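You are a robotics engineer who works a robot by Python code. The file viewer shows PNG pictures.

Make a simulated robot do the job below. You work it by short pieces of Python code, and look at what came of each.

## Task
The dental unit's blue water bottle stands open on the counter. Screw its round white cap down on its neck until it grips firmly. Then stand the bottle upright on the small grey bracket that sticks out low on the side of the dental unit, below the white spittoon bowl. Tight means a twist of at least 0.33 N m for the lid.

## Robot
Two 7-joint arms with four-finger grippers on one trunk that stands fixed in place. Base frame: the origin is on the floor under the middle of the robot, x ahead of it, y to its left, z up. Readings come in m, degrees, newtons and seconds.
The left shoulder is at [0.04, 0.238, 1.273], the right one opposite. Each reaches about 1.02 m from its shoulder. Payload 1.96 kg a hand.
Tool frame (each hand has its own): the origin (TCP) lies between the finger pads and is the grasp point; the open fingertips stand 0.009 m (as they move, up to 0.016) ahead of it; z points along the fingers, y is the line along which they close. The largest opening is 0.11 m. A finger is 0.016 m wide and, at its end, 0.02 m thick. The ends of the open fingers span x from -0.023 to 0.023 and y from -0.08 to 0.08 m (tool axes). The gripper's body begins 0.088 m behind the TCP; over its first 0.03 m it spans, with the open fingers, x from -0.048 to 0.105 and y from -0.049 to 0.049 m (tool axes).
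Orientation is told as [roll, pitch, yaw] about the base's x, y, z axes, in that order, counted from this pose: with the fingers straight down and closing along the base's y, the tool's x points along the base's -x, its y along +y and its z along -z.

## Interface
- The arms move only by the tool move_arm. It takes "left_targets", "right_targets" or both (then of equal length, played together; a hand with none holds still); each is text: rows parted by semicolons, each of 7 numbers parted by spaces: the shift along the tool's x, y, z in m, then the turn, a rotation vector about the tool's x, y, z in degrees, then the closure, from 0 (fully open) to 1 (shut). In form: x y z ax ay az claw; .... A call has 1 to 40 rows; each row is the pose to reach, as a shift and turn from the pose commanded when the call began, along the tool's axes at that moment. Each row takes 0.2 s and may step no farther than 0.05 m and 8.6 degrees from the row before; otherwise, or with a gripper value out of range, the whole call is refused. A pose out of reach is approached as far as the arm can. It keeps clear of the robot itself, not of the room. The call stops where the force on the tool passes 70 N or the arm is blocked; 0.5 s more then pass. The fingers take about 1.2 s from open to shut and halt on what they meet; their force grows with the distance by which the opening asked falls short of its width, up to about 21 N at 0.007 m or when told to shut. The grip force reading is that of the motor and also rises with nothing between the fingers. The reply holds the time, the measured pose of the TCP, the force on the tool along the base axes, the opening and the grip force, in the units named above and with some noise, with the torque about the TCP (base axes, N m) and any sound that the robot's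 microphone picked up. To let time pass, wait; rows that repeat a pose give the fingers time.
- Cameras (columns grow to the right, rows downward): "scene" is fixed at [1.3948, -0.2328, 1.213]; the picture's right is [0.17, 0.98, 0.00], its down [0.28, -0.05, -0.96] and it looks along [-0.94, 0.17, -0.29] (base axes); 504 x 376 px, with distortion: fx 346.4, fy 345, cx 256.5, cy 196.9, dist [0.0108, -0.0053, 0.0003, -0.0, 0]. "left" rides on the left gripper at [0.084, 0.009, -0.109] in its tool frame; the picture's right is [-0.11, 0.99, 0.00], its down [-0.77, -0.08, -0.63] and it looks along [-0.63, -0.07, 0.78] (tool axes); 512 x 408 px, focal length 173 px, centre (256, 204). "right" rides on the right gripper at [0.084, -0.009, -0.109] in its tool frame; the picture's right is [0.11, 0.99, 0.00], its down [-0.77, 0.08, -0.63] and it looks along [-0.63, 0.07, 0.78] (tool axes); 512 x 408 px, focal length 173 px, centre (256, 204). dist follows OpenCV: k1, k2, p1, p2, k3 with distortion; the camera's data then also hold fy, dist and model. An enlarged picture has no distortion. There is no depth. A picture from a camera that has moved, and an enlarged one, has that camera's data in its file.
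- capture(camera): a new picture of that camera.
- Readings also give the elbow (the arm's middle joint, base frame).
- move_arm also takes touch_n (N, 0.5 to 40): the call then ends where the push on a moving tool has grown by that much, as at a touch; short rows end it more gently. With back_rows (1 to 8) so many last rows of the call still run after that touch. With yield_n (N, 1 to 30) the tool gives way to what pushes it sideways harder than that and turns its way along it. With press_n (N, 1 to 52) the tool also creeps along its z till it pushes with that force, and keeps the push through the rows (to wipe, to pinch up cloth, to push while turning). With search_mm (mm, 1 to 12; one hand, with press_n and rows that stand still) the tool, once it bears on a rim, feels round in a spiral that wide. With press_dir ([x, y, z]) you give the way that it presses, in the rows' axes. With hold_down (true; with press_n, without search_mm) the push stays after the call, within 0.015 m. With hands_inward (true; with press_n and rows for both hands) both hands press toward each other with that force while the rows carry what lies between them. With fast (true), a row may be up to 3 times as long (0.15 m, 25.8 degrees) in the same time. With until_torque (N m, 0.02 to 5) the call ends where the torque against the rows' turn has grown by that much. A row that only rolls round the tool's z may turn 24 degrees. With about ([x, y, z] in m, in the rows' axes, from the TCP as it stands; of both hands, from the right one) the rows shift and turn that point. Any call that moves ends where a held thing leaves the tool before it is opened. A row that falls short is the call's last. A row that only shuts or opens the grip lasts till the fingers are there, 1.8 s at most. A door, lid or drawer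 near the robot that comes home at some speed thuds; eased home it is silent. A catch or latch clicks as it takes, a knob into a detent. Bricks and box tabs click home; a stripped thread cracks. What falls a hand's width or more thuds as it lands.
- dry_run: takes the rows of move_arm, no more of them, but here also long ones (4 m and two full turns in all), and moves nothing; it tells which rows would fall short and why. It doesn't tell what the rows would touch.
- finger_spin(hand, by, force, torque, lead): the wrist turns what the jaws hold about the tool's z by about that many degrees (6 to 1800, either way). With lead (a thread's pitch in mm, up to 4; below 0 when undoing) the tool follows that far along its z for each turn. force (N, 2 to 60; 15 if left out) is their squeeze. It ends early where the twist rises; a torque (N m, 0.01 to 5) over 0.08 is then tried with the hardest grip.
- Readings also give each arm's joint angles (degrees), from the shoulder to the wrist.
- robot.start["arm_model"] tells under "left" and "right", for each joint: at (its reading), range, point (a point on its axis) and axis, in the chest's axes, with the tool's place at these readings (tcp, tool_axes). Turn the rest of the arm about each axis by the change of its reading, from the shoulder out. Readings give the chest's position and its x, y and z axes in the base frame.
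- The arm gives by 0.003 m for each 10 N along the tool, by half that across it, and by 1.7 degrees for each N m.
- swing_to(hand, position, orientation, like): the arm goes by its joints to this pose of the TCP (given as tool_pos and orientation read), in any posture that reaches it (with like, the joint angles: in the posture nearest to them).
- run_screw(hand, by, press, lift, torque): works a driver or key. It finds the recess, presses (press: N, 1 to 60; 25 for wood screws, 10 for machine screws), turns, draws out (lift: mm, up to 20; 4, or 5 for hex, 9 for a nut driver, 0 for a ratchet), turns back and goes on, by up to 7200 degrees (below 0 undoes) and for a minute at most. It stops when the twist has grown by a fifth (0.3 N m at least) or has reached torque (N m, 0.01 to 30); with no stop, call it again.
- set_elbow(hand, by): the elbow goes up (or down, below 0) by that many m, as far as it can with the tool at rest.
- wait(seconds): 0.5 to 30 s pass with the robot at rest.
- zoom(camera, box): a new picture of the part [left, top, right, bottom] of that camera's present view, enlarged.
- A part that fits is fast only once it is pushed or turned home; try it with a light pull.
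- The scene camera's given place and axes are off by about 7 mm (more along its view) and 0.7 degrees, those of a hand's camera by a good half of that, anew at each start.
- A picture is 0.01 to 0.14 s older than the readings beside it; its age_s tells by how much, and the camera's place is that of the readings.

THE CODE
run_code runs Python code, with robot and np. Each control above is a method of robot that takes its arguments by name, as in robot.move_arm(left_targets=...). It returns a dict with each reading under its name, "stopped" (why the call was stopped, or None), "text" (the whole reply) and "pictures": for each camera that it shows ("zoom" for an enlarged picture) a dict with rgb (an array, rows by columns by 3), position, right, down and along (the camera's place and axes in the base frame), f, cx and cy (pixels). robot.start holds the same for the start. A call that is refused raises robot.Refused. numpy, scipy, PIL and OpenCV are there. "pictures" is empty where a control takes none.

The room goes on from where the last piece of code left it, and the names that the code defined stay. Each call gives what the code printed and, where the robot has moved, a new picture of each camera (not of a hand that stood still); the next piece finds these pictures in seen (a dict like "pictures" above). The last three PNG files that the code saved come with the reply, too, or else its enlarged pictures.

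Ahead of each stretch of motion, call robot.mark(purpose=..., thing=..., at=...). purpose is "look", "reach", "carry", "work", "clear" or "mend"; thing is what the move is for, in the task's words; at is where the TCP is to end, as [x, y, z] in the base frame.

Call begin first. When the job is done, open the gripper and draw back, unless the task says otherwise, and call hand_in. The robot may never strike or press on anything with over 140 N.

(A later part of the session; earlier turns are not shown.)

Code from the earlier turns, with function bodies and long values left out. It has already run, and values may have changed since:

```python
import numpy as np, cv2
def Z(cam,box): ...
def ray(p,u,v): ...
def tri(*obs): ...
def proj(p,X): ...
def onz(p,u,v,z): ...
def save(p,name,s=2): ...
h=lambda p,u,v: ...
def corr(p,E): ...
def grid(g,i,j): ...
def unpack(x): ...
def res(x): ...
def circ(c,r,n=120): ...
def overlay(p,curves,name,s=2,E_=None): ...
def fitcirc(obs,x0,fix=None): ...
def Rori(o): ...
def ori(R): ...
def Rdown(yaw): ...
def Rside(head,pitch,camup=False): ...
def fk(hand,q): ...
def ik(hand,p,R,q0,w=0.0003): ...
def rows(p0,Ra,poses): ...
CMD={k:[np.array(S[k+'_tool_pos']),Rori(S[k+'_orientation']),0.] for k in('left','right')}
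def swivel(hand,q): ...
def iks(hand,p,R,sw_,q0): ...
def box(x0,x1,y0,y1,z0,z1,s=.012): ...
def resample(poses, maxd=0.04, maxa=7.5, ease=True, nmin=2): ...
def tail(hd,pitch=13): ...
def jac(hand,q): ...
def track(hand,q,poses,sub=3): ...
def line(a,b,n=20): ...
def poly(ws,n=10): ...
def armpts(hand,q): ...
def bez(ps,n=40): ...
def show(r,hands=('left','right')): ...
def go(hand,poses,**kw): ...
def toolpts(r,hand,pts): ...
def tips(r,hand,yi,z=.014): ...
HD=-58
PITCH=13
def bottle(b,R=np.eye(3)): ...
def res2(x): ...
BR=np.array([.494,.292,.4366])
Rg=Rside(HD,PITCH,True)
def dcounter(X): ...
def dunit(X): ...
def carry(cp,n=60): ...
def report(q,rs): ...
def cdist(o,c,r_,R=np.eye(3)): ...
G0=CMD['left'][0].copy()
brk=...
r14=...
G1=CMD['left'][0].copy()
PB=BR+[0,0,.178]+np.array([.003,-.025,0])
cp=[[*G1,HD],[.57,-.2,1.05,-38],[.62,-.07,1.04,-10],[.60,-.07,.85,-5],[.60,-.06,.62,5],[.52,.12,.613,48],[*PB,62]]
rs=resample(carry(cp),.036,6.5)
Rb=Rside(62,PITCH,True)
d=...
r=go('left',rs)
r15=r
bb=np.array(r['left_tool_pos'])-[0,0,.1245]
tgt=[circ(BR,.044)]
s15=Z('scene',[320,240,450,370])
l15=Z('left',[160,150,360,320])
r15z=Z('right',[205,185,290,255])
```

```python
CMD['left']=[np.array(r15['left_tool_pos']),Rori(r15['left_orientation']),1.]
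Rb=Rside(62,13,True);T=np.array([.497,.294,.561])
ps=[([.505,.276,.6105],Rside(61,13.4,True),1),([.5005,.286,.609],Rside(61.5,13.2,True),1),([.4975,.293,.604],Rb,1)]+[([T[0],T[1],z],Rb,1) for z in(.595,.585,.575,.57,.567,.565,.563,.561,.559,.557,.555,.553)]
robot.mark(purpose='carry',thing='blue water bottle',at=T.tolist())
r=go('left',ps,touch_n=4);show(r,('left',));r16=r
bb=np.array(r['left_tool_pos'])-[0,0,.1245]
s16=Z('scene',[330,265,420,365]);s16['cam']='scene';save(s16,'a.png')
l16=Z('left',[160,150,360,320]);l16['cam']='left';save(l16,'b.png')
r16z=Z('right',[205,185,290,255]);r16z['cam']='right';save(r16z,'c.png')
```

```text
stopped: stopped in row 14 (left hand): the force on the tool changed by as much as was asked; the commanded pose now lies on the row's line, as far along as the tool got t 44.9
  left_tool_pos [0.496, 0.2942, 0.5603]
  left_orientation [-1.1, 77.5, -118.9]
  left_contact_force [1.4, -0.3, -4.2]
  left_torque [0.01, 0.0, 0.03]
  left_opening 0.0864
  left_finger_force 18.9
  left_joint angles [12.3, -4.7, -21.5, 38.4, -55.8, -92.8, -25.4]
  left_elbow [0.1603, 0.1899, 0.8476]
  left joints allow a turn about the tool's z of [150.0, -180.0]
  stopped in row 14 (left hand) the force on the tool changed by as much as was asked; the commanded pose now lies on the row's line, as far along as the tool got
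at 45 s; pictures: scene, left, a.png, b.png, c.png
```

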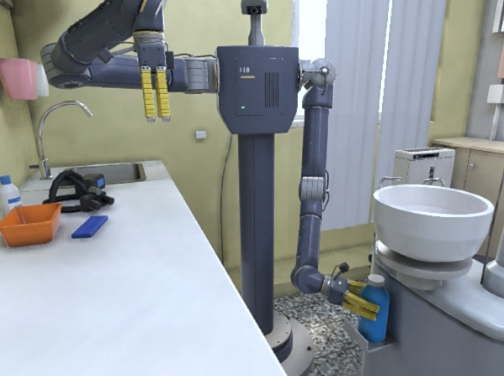

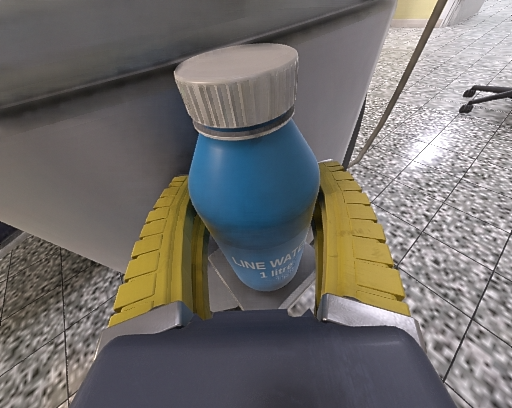

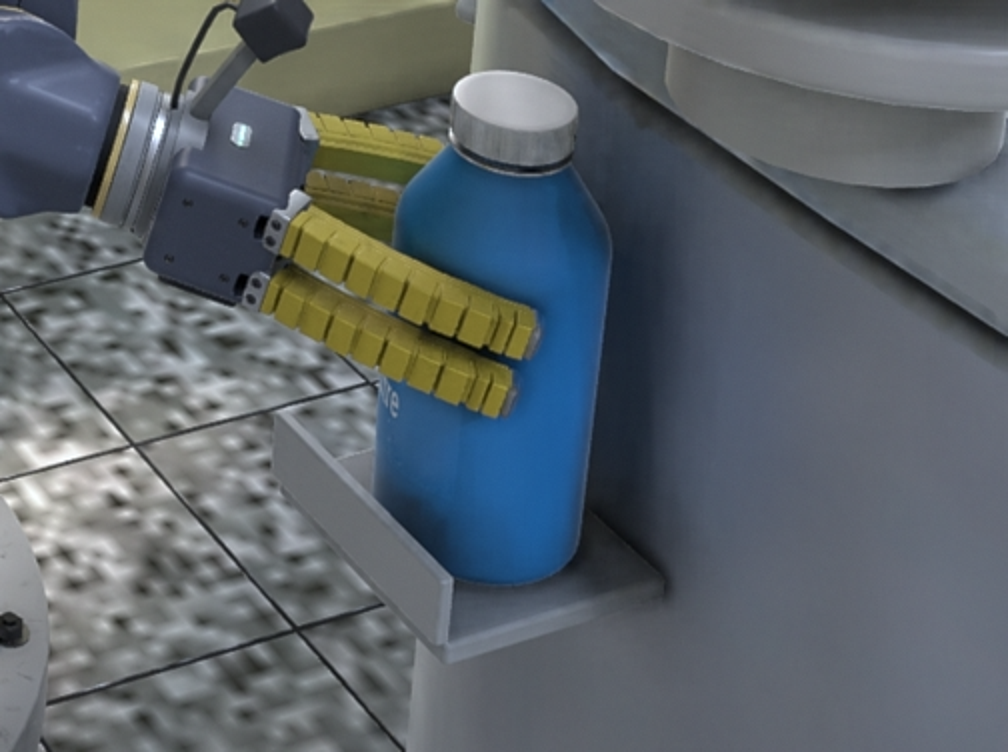

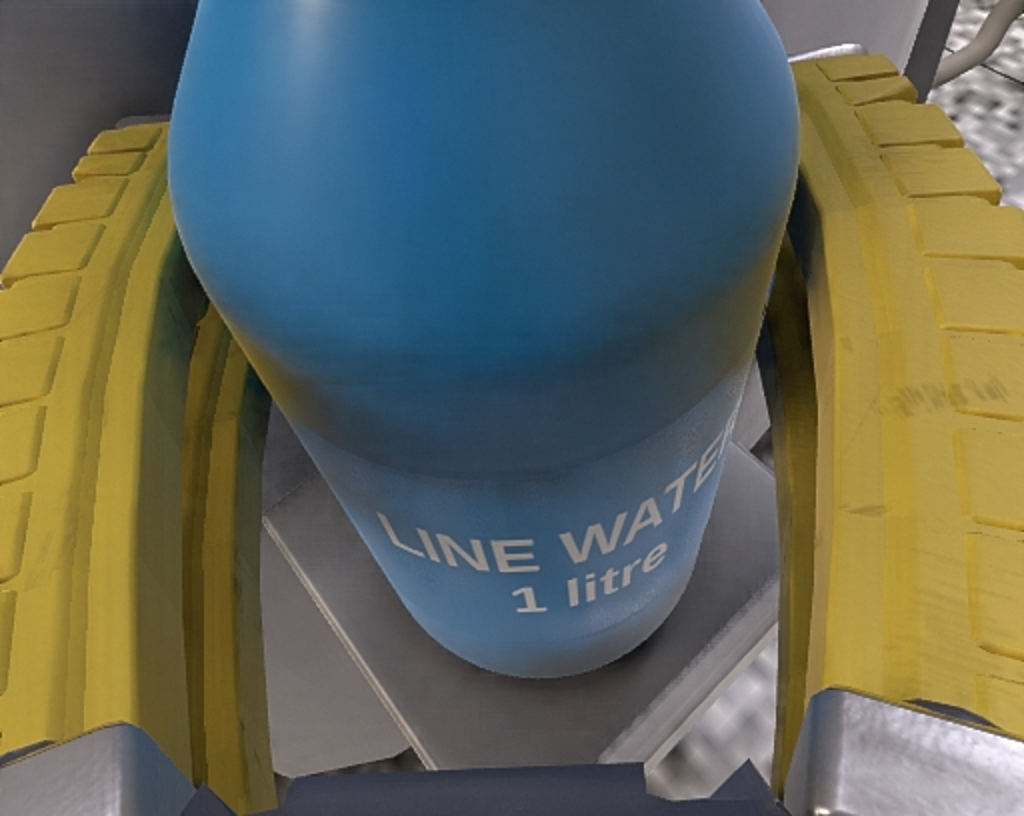

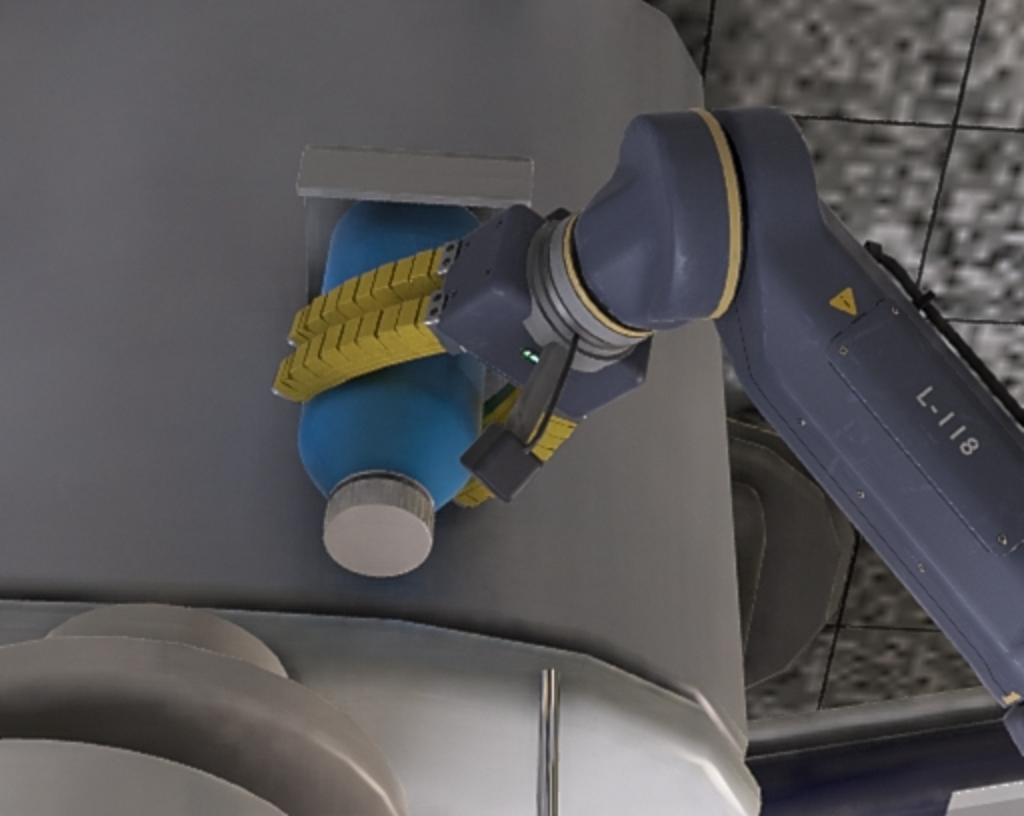

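```python
a,R_=CMD['left'][0].copy(),CMD['left'][1]
r=go('left',[(a-[0,0,.0013],R_,1)]);show(r,('left',))
if r['left_contact_force'][2]>-2.5:
    a=CMD['left'][0].copy();z=R_[:,2]
    ps=[(a,R_,.06)]+[(a-z*d,R_,c) for d,c in((.01,.06),(.03,.03),(.06,0),(.095,0),(.125,0),(.14,0))]
    d=robot.dry_run(left_targets=rows(a,R_,ps))['text'];print(d)
    if 'every row' in d:
        robot.mark(purpose='clear',thing='blue water bottle',at=ps[-1][0].tolist())
        r=go('left',ps);show(r);r17=r
        s17=Z('scene',[330,265,420,365]);s17['cam']='scene';overlay(s17,bottle(np.array([.494,.293,.4366])),'a.png')
        l17=Z('left',[150,45,370,270]);l17['cam']='left';save(l17,'b.png')
```

```text
stopped: None t 45.3
  left_tool_pos [0.4962, 0.2943, 0.5601]
  left_orientation [-1.0, 77.4, -118.8]
  left_contact_force [-0.5, 1.1, -2.8]
  left_torque [0.03, -0.06, -0.01]
  left_opening 0.0864
  left_finger_force 17.6
  left_joint angles [12.3, -4.7, -21.5, 38.2, -55.8, -92.7, -25.2]
  left_elbow [0.1658, 0.1896, 0.8501]
  left joints allow a turn about the tool's z of [150.0, -180.0]
at 45 s; pictures: scene
```

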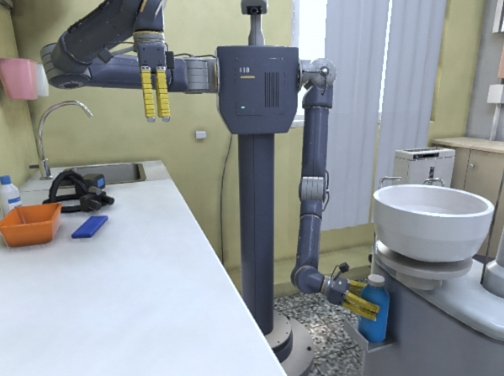

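```python
a0=CMD['left'][0].copy();a=a0-[0,0,.001];z=R_[:,2]
ps=[(a,R_,1),(a,R_,.06)]+[(a-z*d,R_,c) for d,c in((.01,.06),(.03,.03),(.06,0),(.095,0),(.125,0),(.14,0))]
d=robot.dry_run(left_targets=rows(a0,R_,ps))['text'];print(d)
if 'every row' in d:
    robot.mark(purpose='clear',thing='blue water bottle',at=ps[-1][0].tolist())
    r=go('left',ps);show(r);r17=r
    s17=Z('scene',[330,265,420,365]);s17['cam']='scene';overlay(s17,bottle(np.array([.494,.293,.4366])),'a.png')
    l17=Z('left',[150,45,370,270]);l17['cam']='left';save(l17,'b.png')
```

```text
every row is in reach
stopped: None t 48.3
  left_tool_pos [0.4334, 0.1727, 0.5897]
  left_orientation [-0.7, 77.4, -118.2]
  left_contact_force [0.2, 0.3, -0.2]
  left_torque [0.02, 0.02, -0.04]
  left_opening 0.1102
  left_finger_force 0.1
  left_joint angles [7.7, -7.7, -39.9, 48.0, -34.4, -116.2, -17.9]
  left_elbow [0.1217, 0.1575, 0.8439]
  right_tool_pos [0.5575, -0.3235, 1.1651]
  right_orientation [0.1, -0.4, 98.8]
  right_contact_force [0.3, 0.5, 0.2]
  right_torque [-0.03, -0.02, 0.01]
  right_opening 0.1099
  right_finger_force 0.0
  right_joint angles [89.9, 51.8, -71.3, 104.5, -137.3, 138.0, 82.1]
  right_elbow [0.3405, -0.5671, 1.2828]
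  left joints allow a turn about the tool's z of [200.0, 0.0]
at 48 s; pictures: scene, left, a.png, b.png
```

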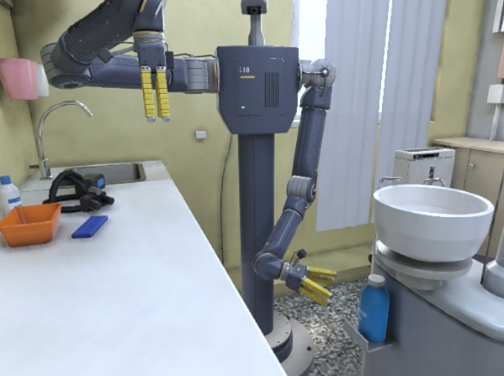

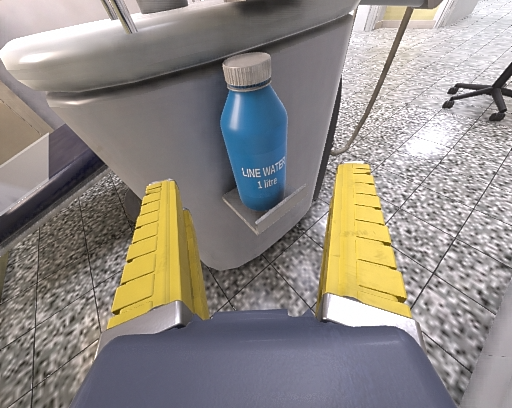

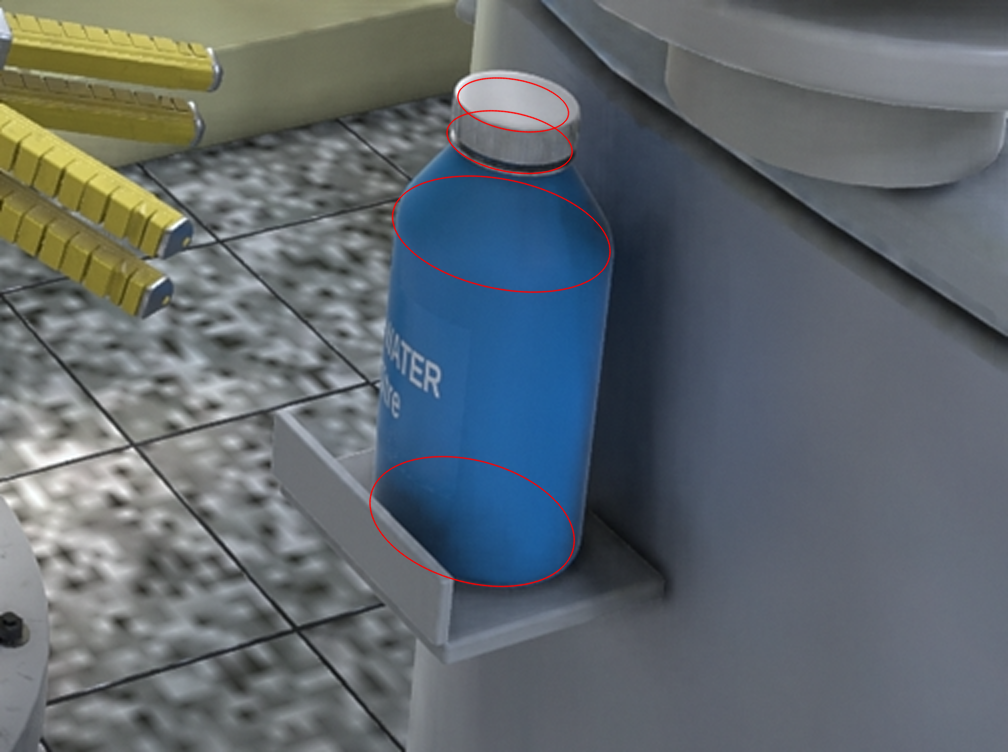

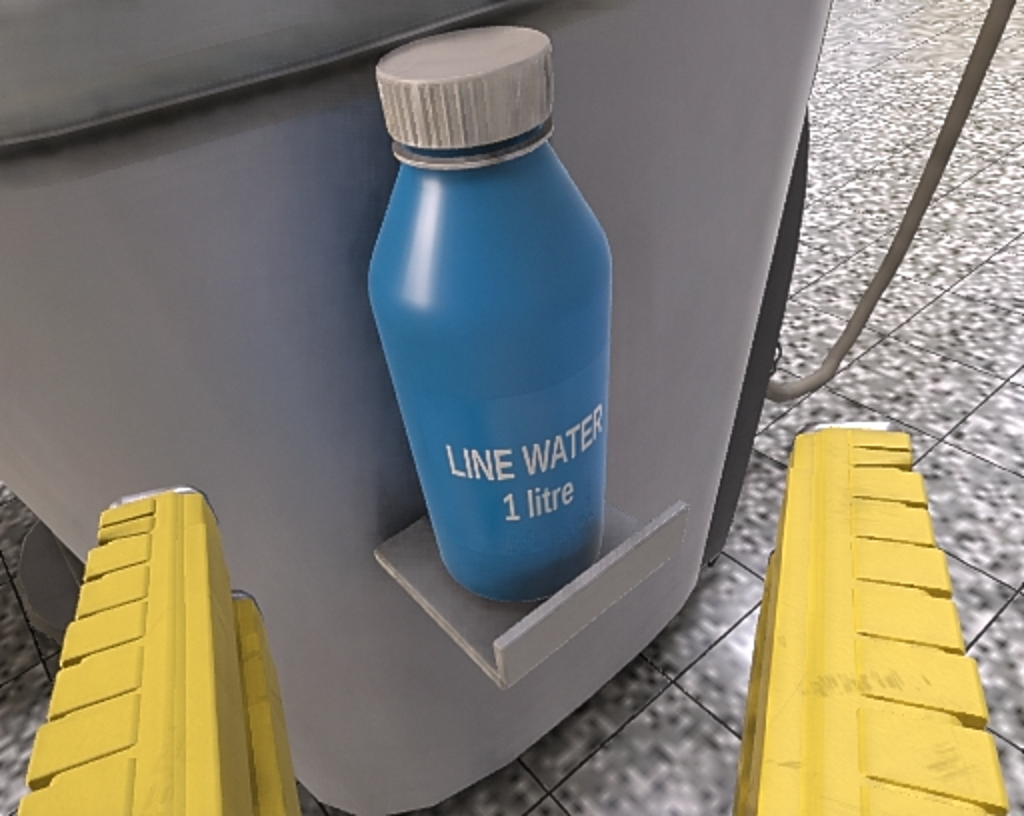

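Request:
hand_in()

```text
Handed in.
```

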